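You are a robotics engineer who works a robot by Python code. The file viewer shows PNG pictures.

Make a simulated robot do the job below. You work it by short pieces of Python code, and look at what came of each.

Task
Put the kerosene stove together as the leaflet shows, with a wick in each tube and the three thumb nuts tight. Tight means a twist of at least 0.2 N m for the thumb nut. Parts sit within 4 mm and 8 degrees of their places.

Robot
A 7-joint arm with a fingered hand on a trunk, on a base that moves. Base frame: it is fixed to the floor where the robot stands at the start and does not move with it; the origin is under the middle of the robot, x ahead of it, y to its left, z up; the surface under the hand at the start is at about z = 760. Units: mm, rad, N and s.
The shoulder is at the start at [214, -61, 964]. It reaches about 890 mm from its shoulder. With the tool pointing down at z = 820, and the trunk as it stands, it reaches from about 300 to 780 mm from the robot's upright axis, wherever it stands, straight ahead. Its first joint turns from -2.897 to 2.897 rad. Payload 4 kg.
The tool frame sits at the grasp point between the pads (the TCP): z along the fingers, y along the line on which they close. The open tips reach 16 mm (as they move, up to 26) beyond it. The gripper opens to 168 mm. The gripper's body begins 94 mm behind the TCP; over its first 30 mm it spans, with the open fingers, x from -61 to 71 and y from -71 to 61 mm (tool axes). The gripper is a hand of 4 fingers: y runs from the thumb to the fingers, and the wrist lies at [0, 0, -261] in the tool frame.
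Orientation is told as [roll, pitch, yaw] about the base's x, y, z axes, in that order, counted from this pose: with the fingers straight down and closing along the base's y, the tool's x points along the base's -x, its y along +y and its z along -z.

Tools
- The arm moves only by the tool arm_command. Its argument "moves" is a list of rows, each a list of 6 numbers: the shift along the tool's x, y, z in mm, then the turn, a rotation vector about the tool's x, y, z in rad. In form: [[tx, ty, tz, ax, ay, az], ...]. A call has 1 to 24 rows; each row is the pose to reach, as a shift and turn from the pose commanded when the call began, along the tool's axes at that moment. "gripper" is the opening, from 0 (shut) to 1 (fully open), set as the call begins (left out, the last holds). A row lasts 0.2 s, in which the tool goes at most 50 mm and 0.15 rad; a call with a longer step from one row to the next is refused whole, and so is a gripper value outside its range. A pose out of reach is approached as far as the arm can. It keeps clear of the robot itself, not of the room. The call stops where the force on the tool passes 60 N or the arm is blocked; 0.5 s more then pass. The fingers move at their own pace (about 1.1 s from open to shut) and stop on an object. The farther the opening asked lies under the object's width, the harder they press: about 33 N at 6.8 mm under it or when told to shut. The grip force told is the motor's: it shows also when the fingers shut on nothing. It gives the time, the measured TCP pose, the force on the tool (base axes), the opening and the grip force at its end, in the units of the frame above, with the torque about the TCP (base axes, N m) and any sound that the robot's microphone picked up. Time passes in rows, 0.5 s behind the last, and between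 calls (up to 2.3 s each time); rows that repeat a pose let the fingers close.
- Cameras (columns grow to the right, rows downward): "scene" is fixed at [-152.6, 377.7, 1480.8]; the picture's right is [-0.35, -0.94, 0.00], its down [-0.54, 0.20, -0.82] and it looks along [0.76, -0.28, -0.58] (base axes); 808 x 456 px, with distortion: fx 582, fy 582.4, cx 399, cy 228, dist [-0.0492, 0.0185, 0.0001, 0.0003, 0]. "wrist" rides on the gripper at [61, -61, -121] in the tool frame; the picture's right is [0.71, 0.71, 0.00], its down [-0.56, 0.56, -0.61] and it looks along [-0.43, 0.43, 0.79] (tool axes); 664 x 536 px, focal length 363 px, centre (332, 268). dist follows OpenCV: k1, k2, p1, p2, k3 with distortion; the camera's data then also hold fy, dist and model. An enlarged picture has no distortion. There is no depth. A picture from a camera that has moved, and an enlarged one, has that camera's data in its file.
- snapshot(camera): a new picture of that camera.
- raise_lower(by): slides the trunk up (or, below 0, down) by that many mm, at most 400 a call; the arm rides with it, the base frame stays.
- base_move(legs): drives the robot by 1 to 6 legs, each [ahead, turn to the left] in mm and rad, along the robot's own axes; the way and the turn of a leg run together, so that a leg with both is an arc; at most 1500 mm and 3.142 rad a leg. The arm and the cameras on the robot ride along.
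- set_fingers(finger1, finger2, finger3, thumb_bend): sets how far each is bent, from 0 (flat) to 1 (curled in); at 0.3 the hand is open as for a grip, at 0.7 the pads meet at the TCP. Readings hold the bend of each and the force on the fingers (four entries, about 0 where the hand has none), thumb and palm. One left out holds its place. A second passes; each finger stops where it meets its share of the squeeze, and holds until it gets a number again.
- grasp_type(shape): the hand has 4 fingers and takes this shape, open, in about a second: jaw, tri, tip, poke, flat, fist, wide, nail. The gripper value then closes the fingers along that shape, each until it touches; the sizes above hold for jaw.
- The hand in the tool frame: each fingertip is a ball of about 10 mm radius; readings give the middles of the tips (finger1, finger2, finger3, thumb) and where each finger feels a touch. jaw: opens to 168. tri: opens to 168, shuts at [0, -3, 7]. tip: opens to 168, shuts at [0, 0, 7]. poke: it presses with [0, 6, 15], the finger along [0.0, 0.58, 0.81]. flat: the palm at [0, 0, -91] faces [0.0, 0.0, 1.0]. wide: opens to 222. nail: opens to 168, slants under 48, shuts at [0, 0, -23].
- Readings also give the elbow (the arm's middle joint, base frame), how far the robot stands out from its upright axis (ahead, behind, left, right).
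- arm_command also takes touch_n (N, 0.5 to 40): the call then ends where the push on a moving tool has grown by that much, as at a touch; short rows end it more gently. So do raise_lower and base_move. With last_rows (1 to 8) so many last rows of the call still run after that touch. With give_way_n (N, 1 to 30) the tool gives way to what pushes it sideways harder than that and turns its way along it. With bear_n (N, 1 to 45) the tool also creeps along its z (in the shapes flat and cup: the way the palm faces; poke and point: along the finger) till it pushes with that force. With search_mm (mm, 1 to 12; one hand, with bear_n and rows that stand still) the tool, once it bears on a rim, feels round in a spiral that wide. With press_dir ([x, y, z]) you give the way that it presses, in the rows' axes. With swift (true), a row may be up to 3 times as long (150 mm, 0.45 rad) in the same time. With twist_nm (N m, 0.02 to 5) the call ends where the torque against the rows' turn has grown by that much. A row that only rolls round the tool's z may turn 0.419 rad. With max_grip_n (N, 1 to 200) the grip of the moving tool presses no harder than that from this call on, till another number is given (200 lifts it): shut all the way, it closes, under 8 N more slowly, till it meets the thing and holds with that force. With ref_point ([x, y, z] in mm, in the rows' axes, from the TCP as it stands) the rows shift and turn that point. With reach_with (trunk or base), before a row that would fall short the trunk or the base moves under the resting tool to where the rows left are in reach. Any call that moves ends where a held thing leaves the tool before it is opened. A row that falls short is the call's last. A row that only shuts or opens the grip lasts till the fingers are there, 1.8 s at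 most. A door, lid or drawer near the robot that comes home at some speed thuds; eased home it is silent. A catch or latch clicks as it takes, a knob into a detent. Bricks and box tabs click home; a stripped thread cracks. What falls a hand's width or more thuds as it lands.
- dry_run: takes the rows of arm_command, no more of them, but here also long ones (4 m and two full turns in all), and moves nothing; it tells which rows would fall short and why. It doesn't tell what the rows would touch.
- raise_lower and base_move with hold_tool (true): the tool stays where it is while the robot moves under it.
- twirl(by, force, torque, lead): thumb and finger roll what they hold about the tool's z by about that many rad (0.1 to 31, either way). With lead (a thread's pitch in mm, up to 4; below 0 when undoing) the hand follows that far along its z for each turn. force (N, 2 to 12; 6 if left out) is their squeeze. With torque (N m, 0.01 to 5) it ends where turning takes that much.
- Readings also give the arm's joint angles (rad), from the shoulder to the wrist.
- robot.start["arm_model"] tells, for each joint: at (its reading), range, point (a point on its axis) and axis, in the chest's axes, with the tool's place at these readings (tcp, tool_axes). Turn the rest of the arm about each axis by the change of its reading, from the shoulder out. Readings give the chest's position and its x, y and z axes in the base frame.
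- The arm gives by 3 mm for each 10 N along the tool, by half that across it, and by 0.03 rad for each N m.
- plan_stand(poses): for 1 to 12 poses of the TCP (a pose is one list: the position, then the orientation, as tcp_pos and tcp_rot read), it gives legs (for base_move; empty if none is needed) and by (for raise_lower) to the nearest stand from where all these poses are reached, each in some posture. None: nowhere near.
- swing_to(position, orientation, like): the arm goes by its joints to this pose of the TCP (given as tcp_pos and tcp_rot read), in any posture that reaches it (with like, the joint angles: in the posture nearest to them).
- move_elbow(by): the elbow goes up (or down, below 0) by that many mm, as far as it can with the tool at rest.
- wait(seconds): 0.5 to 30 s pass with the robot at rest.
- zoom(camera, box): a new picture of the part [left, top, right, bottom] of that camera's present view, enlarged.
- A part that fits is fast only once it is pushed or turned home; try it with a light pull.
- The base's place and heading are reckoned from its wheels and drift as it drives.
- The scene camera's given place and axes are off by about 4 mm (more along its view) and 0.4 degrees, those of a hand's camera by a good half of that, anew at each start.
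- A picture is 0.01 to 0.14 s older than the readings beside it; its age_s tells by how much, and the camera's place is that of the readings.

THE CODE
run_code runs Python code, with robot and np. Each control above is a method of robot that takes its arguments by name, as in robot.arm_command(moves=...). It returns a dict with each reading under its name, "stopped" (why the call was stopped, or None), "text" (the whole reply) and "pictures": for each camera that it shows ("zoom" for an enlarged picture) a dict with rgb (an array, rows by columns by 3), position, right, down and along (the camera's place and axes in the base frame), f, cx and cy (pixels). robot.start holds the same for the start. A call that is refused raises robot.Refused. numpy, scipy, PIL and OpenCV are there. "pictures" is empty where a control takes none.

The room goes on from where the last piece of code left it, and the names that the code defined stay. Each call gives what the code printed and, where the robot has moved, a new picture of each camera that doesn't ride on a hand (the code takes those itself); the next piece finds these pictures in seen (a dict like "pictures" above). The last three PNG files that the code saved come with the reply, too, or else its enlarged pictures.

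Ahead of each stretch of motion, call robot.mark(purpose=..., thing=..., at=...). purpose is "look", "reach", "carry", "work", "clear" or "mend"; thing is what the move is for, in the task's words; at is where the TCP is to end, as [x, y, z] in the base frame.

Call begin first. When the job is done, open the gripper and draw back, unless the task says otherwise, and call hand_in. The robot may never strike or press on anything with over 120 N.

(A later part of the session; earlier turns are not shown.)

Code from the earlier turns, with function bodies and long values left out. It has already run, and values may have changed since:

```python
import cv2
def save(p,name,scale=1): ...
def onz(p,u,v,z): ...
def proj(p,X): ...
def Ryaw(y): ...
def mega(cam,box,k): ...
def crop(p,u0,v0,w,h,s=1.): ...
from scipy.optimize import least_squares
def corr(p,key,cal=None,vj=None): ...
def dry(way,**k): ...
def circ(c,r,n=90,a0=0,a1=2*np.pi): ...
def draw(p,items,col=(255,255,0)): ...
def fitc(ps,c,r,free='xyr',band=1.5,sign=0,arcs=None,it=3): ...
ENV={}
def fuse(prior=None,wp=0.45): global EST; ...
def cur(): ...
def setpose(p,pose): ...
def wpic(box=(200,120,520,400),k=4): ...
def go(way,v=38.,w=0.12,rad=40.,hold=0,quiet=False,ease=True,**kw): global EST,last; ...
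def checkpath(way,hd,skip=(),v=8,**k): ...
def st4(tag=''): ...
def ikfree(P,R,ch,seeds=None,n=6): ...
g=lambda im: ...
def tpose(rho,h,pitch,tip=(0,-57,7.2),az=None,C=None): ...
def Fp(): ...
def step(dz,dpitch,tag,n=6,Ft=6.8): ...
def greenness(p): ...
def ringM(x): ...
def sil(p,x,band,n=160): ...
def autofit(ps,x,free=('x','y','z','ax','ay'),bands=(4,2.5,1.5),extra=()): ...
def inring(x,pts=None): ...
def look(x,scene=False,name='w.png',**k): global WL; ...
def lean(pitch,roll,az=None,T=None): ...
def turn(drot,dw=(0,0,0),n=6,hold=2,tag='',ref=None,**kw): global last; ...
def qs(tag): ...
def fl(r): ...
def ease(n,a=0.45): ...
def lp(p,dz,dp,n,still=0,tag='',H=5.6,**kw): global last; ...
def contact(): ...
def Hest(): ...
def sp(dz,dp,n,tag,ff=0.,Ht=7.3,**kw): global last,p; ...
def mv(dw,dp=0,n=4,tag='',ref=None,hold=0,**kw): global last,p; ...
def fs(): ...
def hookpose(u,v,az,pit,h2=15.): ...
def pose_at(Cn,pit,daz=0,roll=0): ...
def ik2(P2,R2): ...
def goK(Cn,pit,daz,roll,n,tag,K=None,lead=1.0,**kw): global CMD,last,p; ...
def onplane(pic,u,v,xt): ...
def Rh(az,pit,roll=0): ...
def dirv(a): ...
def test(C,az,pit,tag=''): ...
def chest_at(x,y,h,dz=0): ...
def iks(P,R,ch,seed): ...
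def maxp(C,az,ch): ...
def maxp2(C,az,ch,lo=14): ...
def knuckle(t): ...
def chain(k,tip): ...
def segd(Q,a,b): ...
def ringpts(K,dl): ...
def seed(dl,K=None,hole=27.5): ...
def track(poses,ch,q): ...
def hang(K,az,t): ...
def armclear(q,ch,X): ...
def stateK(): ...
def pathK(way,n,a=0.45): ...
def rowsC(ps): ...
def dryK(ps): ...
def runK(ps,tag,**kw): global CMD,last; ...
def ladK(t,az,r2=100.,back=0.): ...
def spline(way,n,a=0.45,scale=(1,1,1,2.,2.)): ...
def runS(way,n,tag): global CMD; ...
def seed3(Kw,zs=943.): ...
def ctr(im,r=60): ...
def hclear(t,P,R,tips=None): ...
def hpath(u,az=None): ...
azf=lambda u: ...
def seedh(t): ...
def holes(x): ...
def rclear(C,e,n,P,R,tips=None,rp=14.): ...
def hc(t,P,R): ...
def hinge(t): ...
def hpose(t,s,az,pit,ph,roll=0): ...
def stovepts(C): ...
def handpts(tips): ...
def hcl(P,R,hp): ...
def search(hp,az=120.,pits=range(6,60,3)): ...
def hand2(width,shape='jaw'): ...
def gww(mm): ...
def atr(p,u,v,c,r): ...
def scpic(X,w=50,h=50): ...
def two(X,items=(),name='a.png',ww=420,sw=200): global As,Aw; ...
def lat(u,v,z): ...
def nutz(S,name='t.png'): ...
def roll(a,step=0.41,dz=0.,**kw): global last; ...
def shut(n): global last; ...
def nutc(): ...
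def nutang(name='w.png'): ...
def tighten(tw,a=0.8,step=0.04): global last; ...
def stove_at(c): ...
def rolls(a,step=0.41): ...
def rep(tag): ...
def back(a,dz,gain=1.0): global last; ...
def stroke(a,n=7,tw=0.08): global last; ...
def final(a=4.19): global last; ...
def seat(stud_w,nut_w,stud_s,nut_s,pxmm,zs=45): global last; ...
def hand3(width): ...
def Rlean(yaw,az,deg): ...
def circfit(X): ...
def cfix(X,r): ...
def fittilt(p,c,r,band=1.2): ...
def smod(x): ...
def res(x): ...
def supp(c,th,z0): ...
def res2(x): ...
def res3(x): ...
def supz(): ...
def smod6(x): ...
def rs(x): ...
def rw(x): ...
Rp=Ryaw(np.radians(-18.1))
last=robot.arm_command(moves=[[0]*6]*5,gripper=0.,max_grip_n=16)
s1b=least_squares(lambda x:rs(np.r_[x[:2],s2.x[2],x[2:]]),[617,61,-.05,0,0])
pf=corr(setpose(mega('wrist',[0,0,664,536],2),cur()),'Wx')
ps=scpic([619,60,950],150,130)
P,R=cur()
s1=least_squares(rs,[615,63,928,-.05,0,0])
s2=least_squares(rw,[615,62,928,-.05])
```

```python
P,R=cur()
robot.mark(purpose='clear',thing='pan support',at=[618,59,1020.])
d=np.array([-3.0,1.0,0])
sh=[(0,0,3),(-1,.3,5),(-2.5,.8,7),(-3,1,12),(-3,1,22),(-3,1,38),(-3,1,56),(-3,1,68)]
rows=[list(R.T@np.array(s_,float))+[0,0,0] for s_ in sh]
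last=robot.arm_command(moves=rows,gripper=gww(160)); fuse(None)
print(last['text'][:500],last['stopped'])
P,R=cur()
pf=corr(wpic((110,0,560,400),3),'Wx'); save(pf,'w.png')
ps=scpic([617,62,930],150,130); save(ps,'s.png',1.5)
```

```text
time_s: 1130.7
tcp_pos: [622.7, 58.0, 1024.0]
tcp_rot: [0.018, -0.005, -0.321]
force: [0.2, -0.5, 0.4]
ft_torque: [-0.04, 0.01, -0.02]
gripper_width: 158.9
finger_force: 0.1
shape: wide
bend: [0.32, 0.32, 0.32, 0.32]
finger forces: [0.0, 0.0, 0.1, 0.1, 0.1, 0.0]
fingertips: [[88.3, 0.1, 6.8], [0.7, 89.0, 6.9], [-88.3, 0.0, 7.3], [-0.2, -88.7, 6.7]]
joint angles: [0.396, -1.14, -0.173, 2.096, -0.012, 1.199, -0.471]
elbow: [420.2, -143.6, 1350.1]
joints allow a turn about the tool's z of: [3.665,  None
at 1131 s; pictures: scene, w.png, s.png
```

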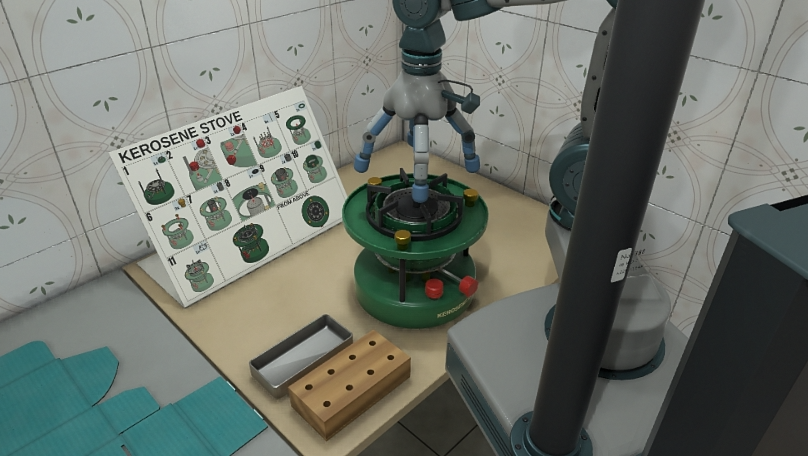

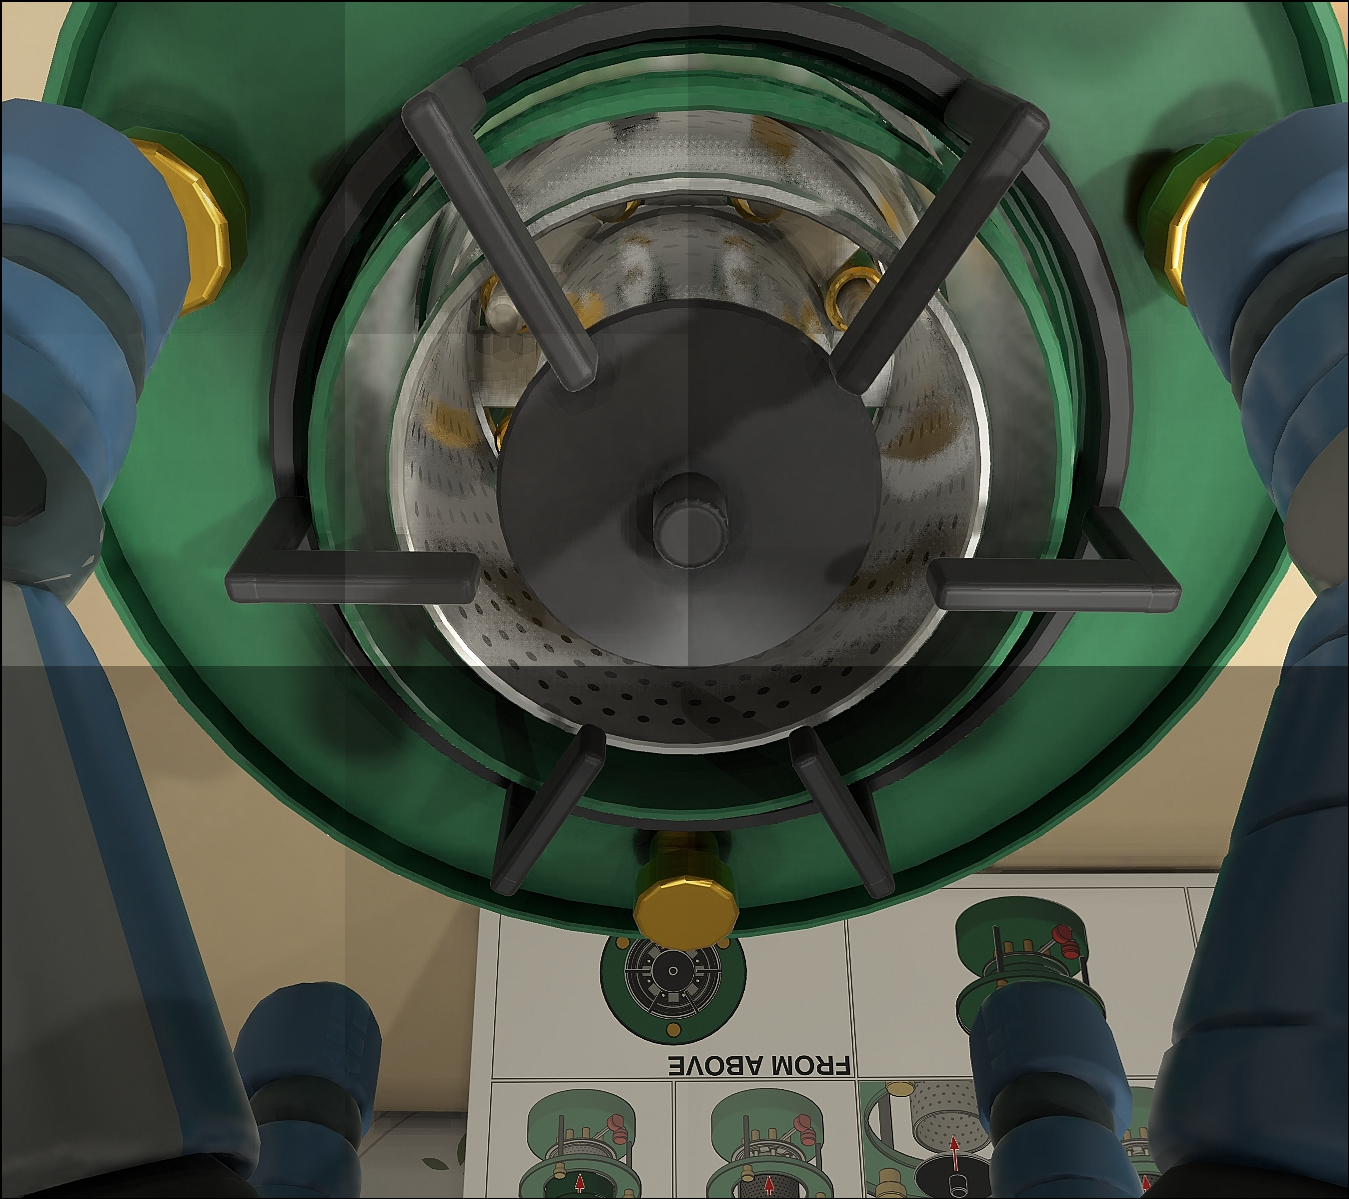

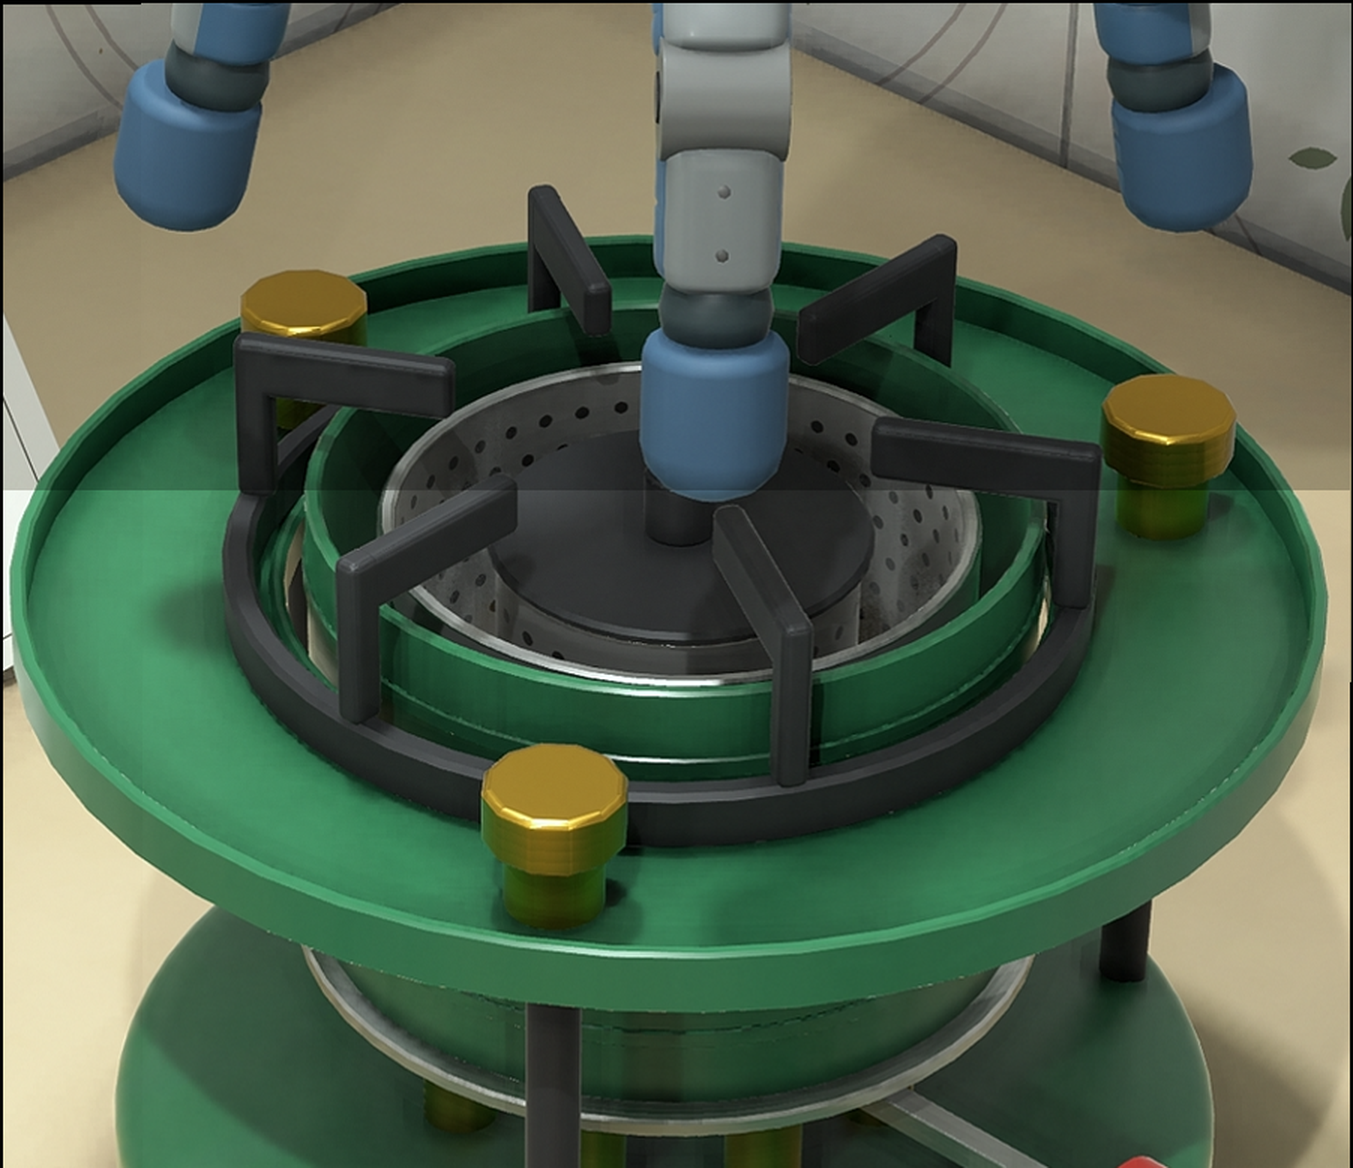

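```python
wo={0:(504,887),1:(236,593),2:(420,108),3:(1033,122),4:(1172,602),5:(880,888)}; wi={0:(590,760),1:(465,594),2:(578,378),3:(851,383),4:(947,600),5:(806,760)}
def rw6(x):
    A,B,Q=smod6(x); return np.concatenate([proj(pf,A[k])-v for k,v in wo.items()]+[proj(pf,B[k])-v for k,v in wi.items()])
s2=least_squares(rw6,[617,62,928,-.05,0,0]); print('support wrist',s2.x,np.degrees(s2.x[3:]),np.sqrt(np.mean(s2.fun**2)))
def f2(nm,c,r,band=2,arcs=None,sign=0):
    ps_=[pf]*len(arcs) if arcs else pf
    a=fitc(ps_,c,r,'xyz',band=band,arcs=[np.radians(x) for x in arcs] if arcs else None,sign=sign); a=fitc(ps_,a[0][:3],r,'xyz',band=.7,arcs=[np.radians(x) for x in arcs] if arcs else None,sign=sign); print(nm,a); return a[0]
H=f2('hoop',s2.x[:3]+[0,0,9.4],83,arcs=[(-55,-10),(5,50),(65,110),(125,170),(245,290)])
Dm=f2('drum',[616.5,61,953.3],69.3,arcs=[(-80,130)])
Oc=f2('outer',[616,60.5,947.3],56.3)
Dc=f2('disc',[614.8,59.8,945],36.5)
Rg=f2('ring',[615.5,61.5,936.5],124.7,arcs=[(-45,20),(35,95),(155,168),(245,258)])
print('nut0',fitc(pf,onz(pf,686,914,952.5),12.7,'xy',band=1.5))
save(draw(pf,[circ(x[:3],x[3]) for x in (H,Dm,Oc,Dc,Rg)]),'w.png')
sq=crop(ps,0,0,ps['rgb'].shape[1],ps['rgb'].shape[0],1.5)
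so={0:(541,189),1:(944,239),2:(1090,447),3:(797,627),4:(348,564),5:(245,339)}
si={0:(597,285),1:(807,313),2:(880,421),3:(729,510),4:(505,479),5:(445,362)}
s1=least_squares(rs,[615,63,928,-.05,0,0]); print('support scene',s1.x,np.degrees(s1.x[3:]),np.sqrt(np.mean(s1.fun**2)))
def rn(x):
    a=x[3]+np.arange(3)*2*np.pi/3; X=np.stack([x[0]+x[4]*np.cos(a),x[1]+x[4]*np.sin(a),x[2]+0*a],1); return (proj(sq,X)-[(304,302),(554,786),(1169,409)]).ravel()
sn=least_squares(rn,[616,63,952.5,.46,100.3]); print('nuts scene',sn.x,np.degrees(sn.x[3]),sn.fun.round(1))
print('ring scene',fitc(ps,[615.9,64.5,937.2],124.7,'xyz',band=1.5))
print('drum scene',fitc(ps,[617.5,63,953.3],69.3,'xyz',band=1.5))
print('outer scene',fitc(ps,[617,63,947.3],56.3,'xyz',band=1.5))
```

```text
support wrist [619.18  64.85 929.58  -0.07  -0.     0.  ] [-4.28 -0.27  0.26] 1.9372769578361297
hoop (array([619.65,  65.04, 938.84,  83.  ]), 0.07, 344)
drum (array([616.25,  60.92, 953.19,  69.3 ]), 0.25, 66)
outer (array([618.04,  62.31, 944.64,  56.3 ]), 0.18, 66)
disc (array([616.56,  60.89, 945.24,  36.5 ]), 0.08, 71)
ring (array([620.7 ,  64.55, 931.8 , 124.7 ]), 0.07, 168)
nut0 (array([708.15, 107.35, 952.5 ,  12.7 ]), 0.18, 72)
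support scene [620.25  64.62 928.07  -0.07  -0.    -0.  ] [-4.08 -0.19 -0.16] 1.1981093065934973
nuts scene [ 23973.8   -9322.58 -14862.68      0.46   3106.25] 26.577920196836008 [-0.2  0.3 -0.  -0.4  0.2  0.1]
ring scene (array([614.95,  64.98, 938.11, 124.7 ]), 0.17, 63)
drum scene (array([608.09,  66.38, 958.81,  69.3 ]), 0.12, 56)
outer scene (array([615.62,  62.45, 947.73,  56.3 ]), 0.08, 60)
at 1131 s; pictures: w.png
```

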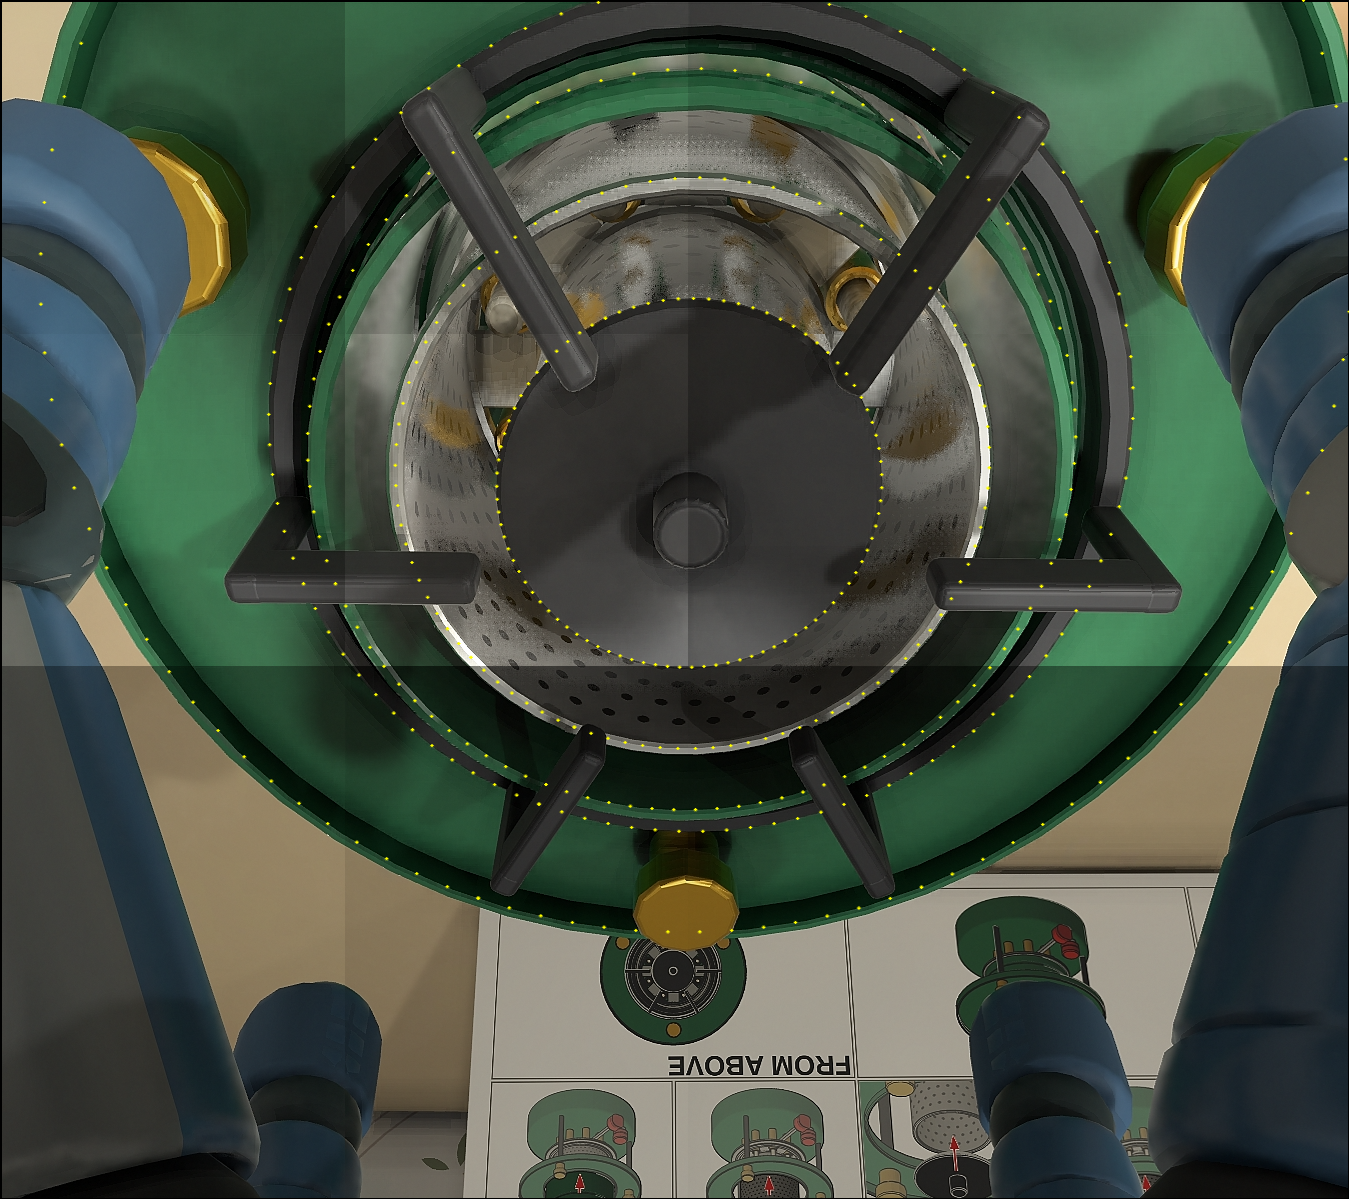

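```python
P,R=cur()
ENV['support']=supp([619.6,65.0],np.radians(-4.2),928.5)
Rn=Ryaw(np.radians(-34.2)); dn=dirv(235.8); dn=np.array([dn[0],dn[1],0.])
S=np.array([619.6,65.0,973.])+Rn@np.array([-1.2,-0.8,0])+dn*2.5
way=[(S+[0,0,28],Rn),(S,Rn)]
checkpath(way,hand3(180),skip=('table',),rad=12)
robot.mark(purpose='mend',thing='pan support',at=list(S+dn*8))
go(way,v=12,w=0.08,rad=12,gripper=gww(180))
print(last['fingertips'],last['finger forces'])
P,R=cur()
pf=corr(setpose(mega('wrist',[0,0,664,536],2),cur()),'Wx'); save(pf,'w.png')
h=fitc(pf,[619.6,65,938.5],83,'xyz',band=1.5,arcs=[(np.radians(130),np.radians(290))]); print(h,R.T@(h[0][:3]-P))
ps=scpic([617,62,950],150,130); save(ps,'s.png',1.5)
```

```text
clearance {'support': (-0.6, 'f2', [619.0, 62.0, 973.0]), 'nut1': (2.0, 'f1', [619.0, 62.0, 973.0]), 'post1': (11.5, 'f1', [619.0, 62.0, 973.0])}
est [618.18  61.79 973.02] [-0.001, -0.001, -0.596] stopped=None | time_s=1132.3 | force=[-0.4, 0.5, -0.2] | ft_torque=[-0.04, 0.01, 0.01] | gripper_width=178.3 | finger_force=0.1
[[99.0, -0.7, 3.6], [-0.4, 99.8, 2.8], [-98.9, -0.4, 4.2], [-0.3, -99.3, 3.1]] [0.0, 0.1, 0.0, 0.1, 0.0, 0.0]
(array([619.75,  64.64, 938.71,  83.  ]), 0.07, 68) [ 0.36  3.27 34.3 ]
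at 1132 s; pictures: scene, w.png, s.png
```

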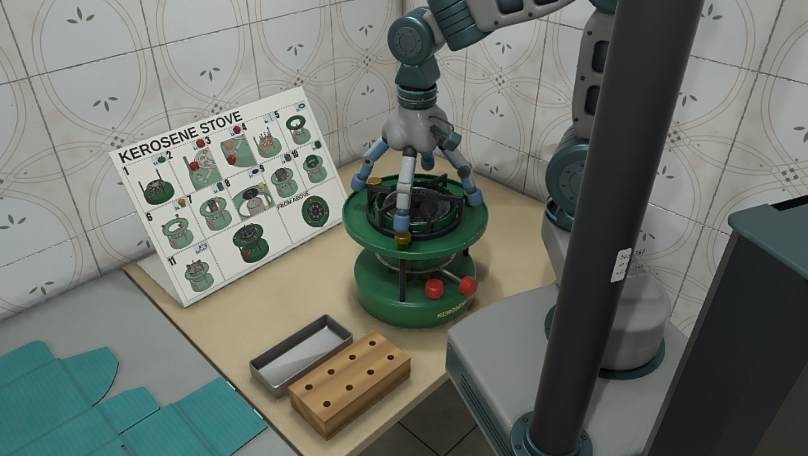

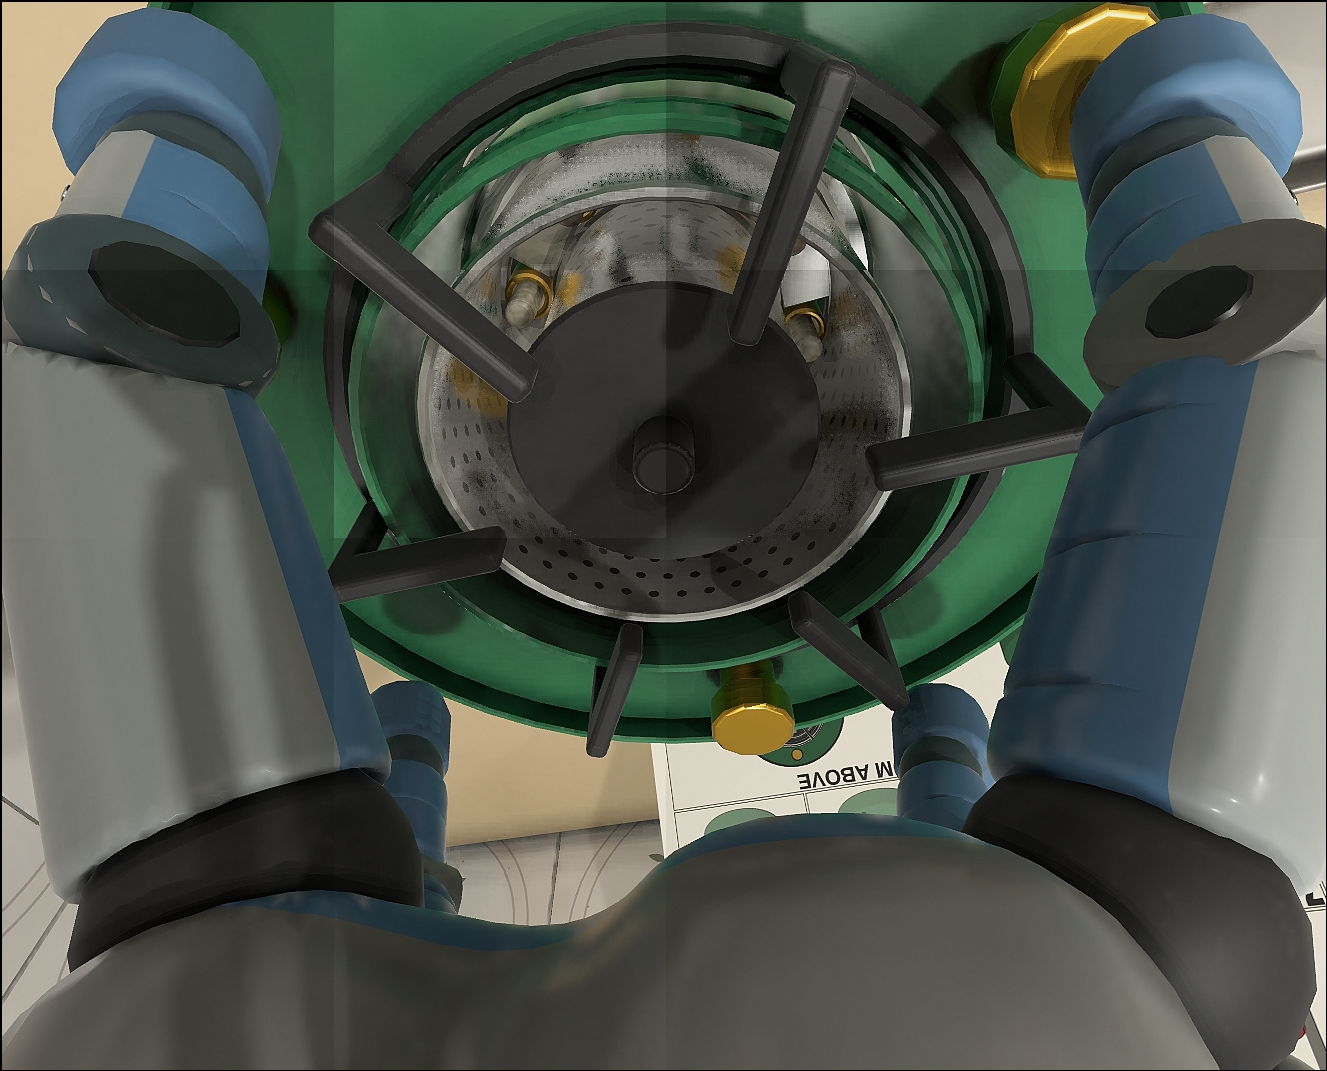

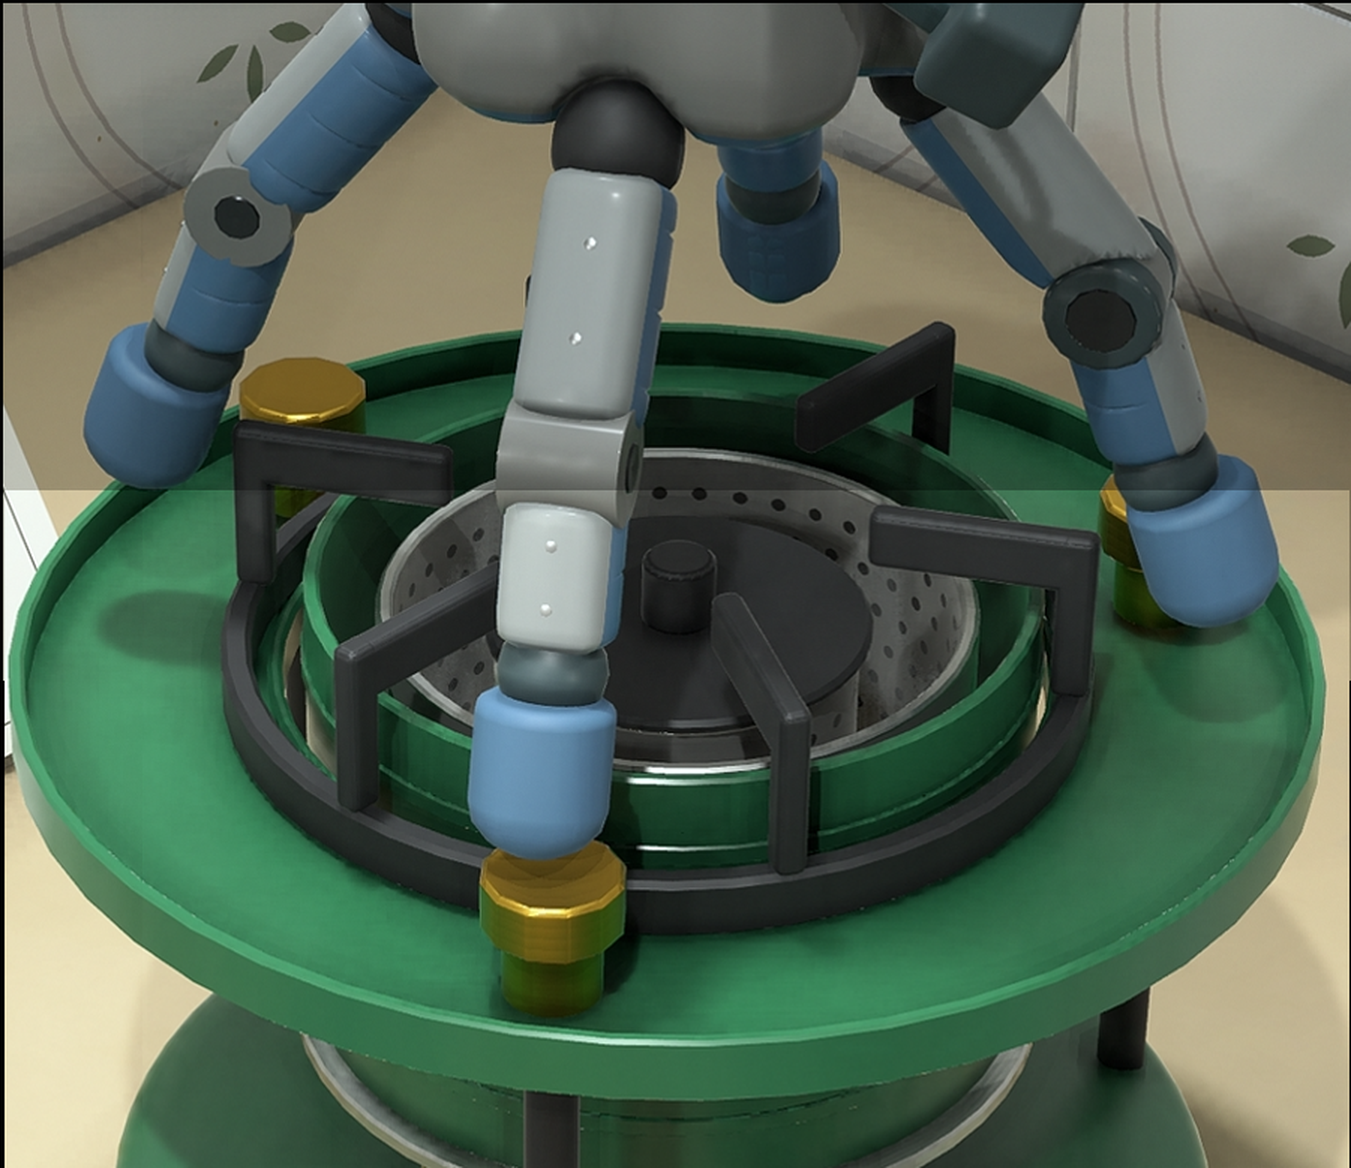

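```python
P,R=cur()
go([(P+dn*7.8,R)],v=1.3,ease=False,touch_n=4.5)
print(last['fingertips'],last['finger forces'],last.get('touch'))
P,R=cur()
pf=corr(setpose(mega('wrist',[0,0,664,536],2),cur()),'Wx'); save(pf,'w.png')
for c0 in ([618.2,62.6],):
    h=fitc(pf,[*c0,938.6],83,'xyz',band=2.5,arcs=[(np.radians(130),np.radians(290))]); print(h)
print('disc',fitc(pf,[616.5,60.5,945],36.5,'xyz',band=2)); print('outer',fitc(pf,[617,61.3,947.3],56.3,'xyz',band=1.5))
ps0=ps; ps=scpic([617,62,950],150,130)
ga=cv2.cvtColor(ps0['rgb'],cv2.COLOR_RGB2GRAY); gb=cv2.cvtColor(ps['rgb'],cv2.COLOR_RGB2GRAY)
save(np.clip(np.dstack([ga,gb,gb]).astype(float)*1.6,0,255).astype(np.uint8),'d.png',1.5); save(ps,'s.png',1.5)
```

```text
est [613.56  55.7  972.9 ] [-0.001, -0.002, -0.596] stopped=None | time_s=1134.0 | force=[0.8, -0.1, 1.0] | ft_torque=[0.0, -0.01, 0.04] | gripper_width=180.0 | finger_force=0.0
[[99.0, -0.7, 3.6], [-0.4, 99.8, 2.8], [-98.9, -0.4, 4.2], [-0.3, -99.3, 3.1]] [0.0, 1.2, 0.0, 0.1, 0.0, 0.1] [None, [-0.3, 90.1, -2.3], None, None]
(array([617.75,  62.22, 938.96,  83.  ]), 0.11, 69)
disc (array([616.01,  60.56, 945.62,  36.5 ]), 0.11, 72)
outer (array([617.86,  61.03, 947.53,  56.3 ]), 0.06, 68)
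at 1134 s; pictures: scene, w.png, d.png, s.png
```

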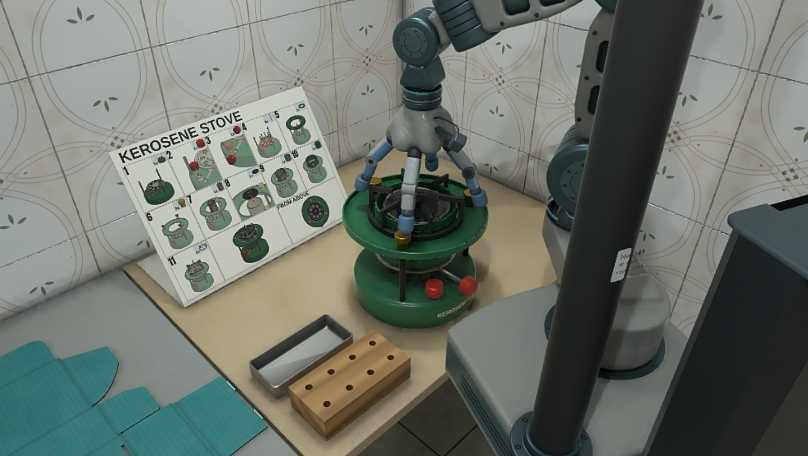

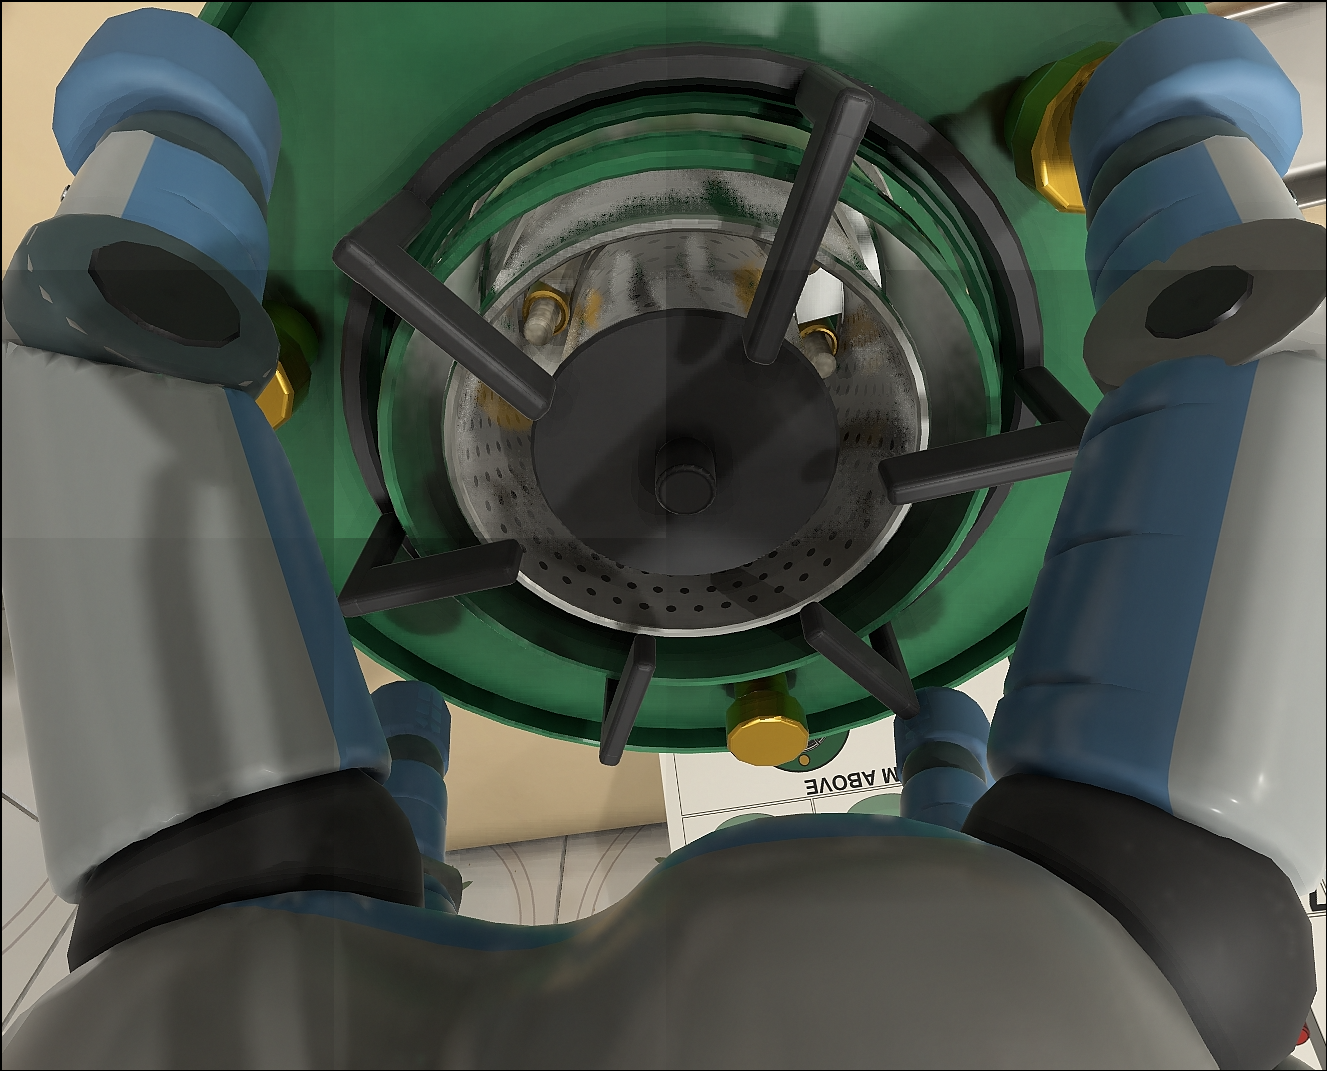

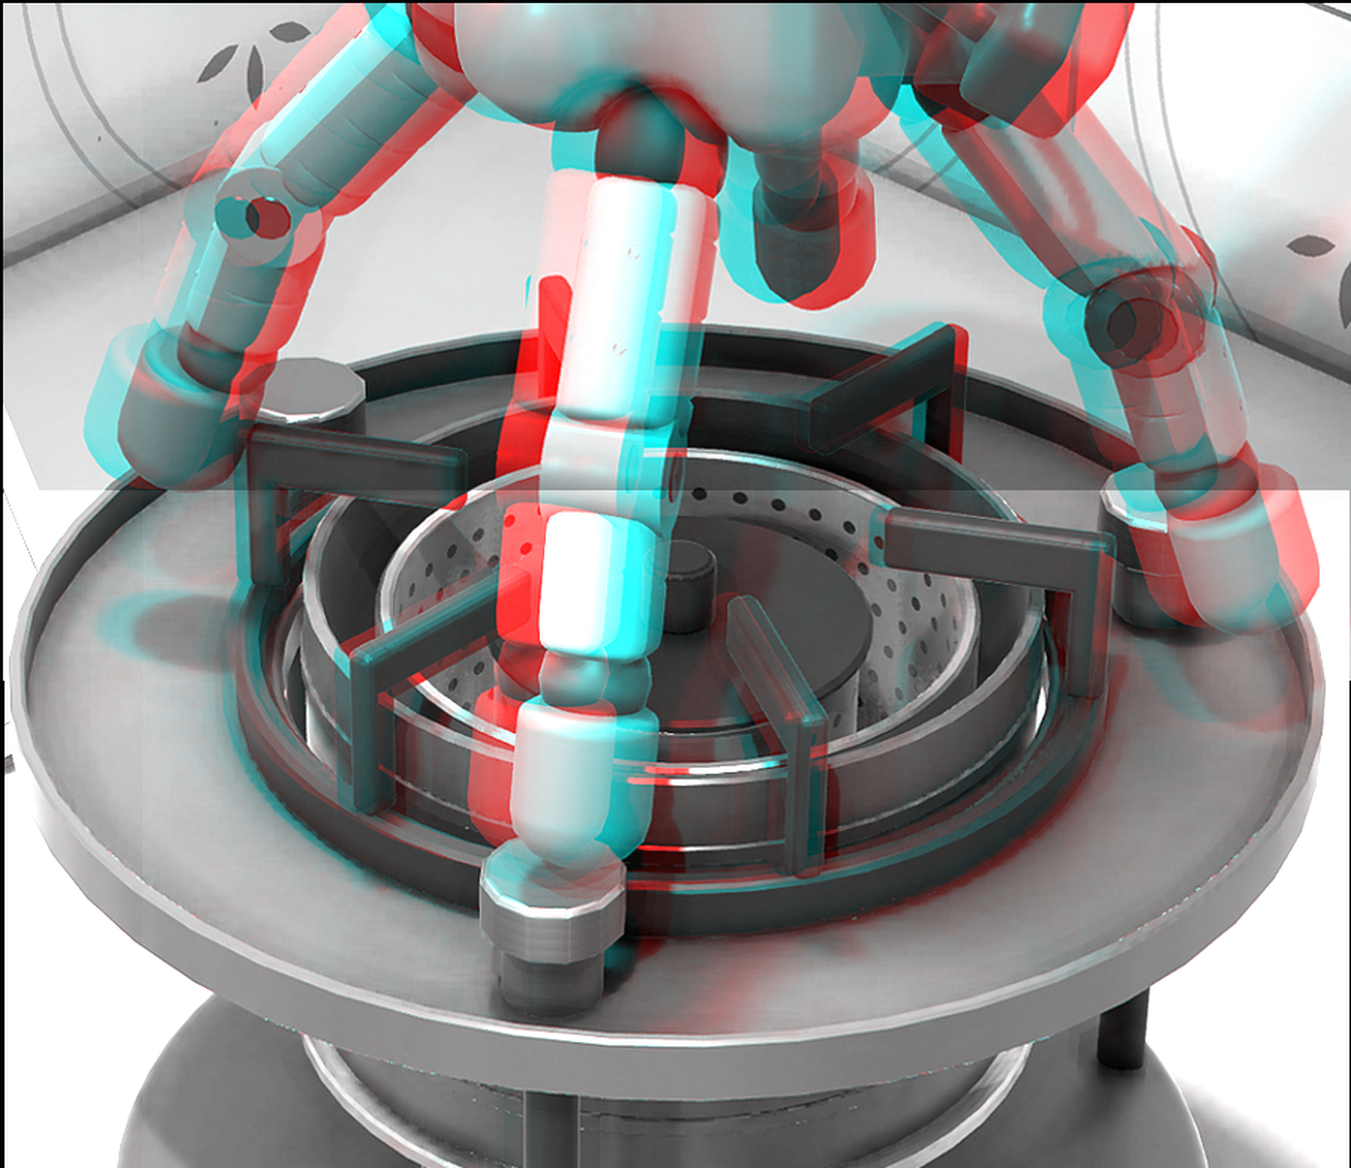

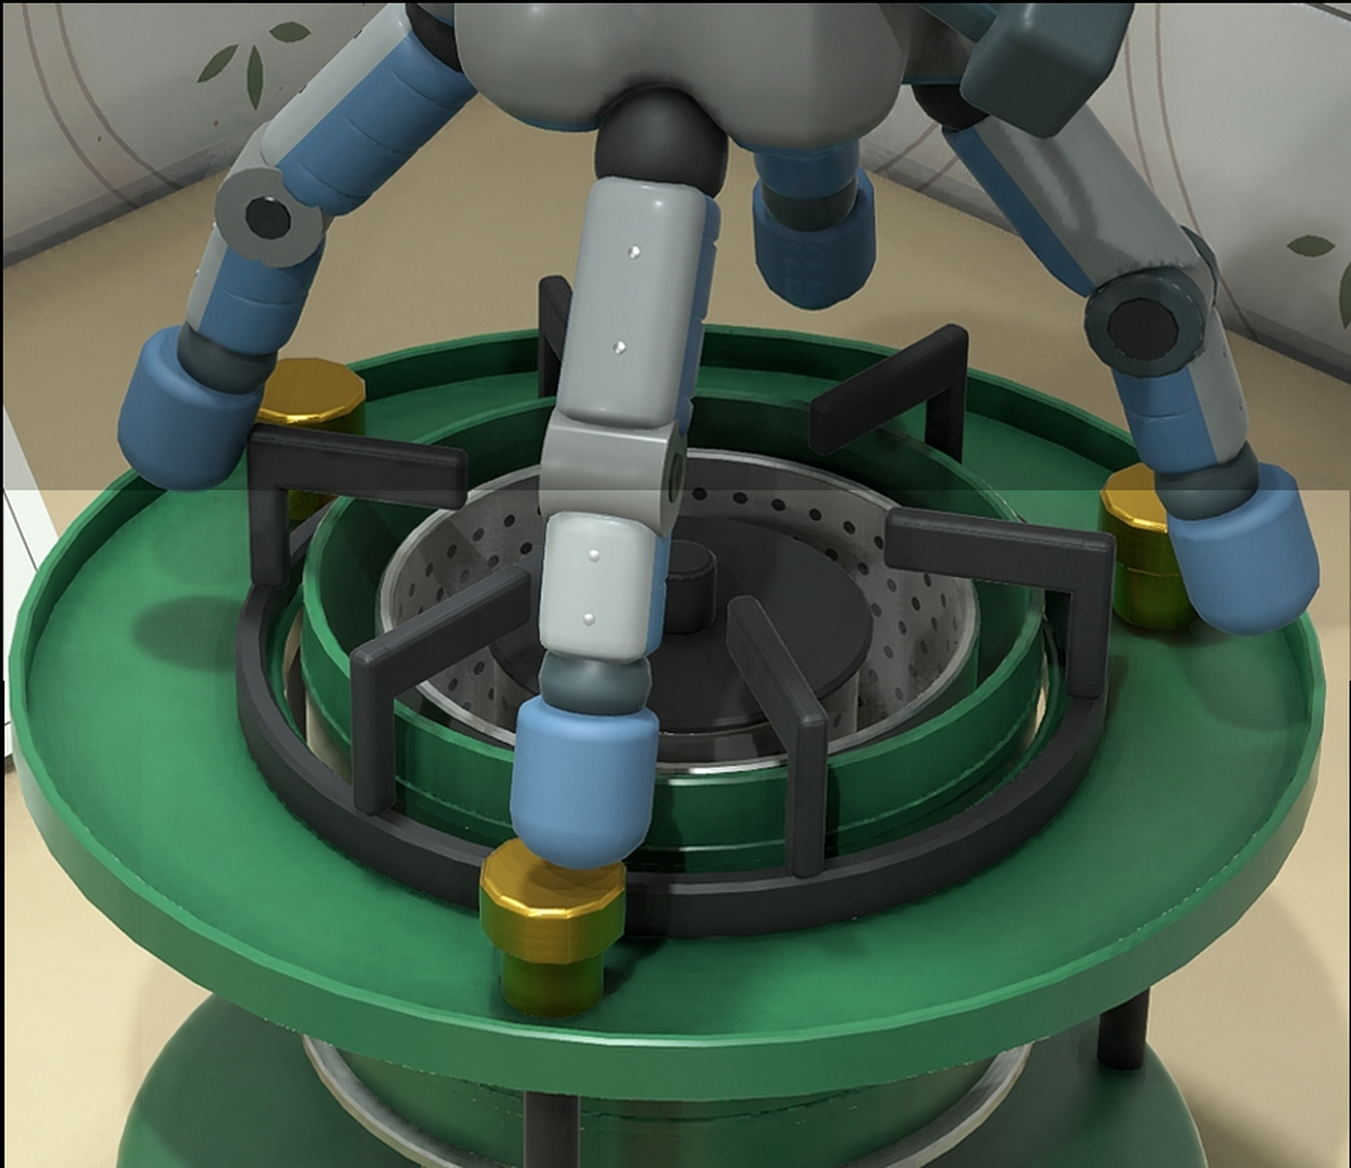

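```python
P,R=cur()
way=[(P+[1,1.5,45],R),(np.array([565,10,1105.]),R)]
dry(way)
robot.mark(purpose='clear',thing='kerosene stove',at=[565,10,1105])
go(way,v=26,gripper=1.0)
print(last['gripper_width'],last['finger forces'],last['text'].split('stops so far')[1][:60])
pf=corr(wpic((150,60,560,420),3),'Wx'); save(pf,'w.png')
ps=scpic([617,62,880],170,190); save(ps,'s.png',1.2)
```

```text
every row is in reach
est [ 564.5     9.65 1105.32] [0.001, -0.001, -0.595] stopped=None | time_s=1136.1 | force=[0.3, -1.2, -0.3] | ft_torque=[-0.01, 0.01, -0.03] | gripper_width=220.6 | finger_force=0.0
220.6 [0.0, 0.0, 0.0, 0.0, 0.0, 0.1] : 3, the hardest at 104 N
at 1136 s; pictures: scene, w.png, s.png
```

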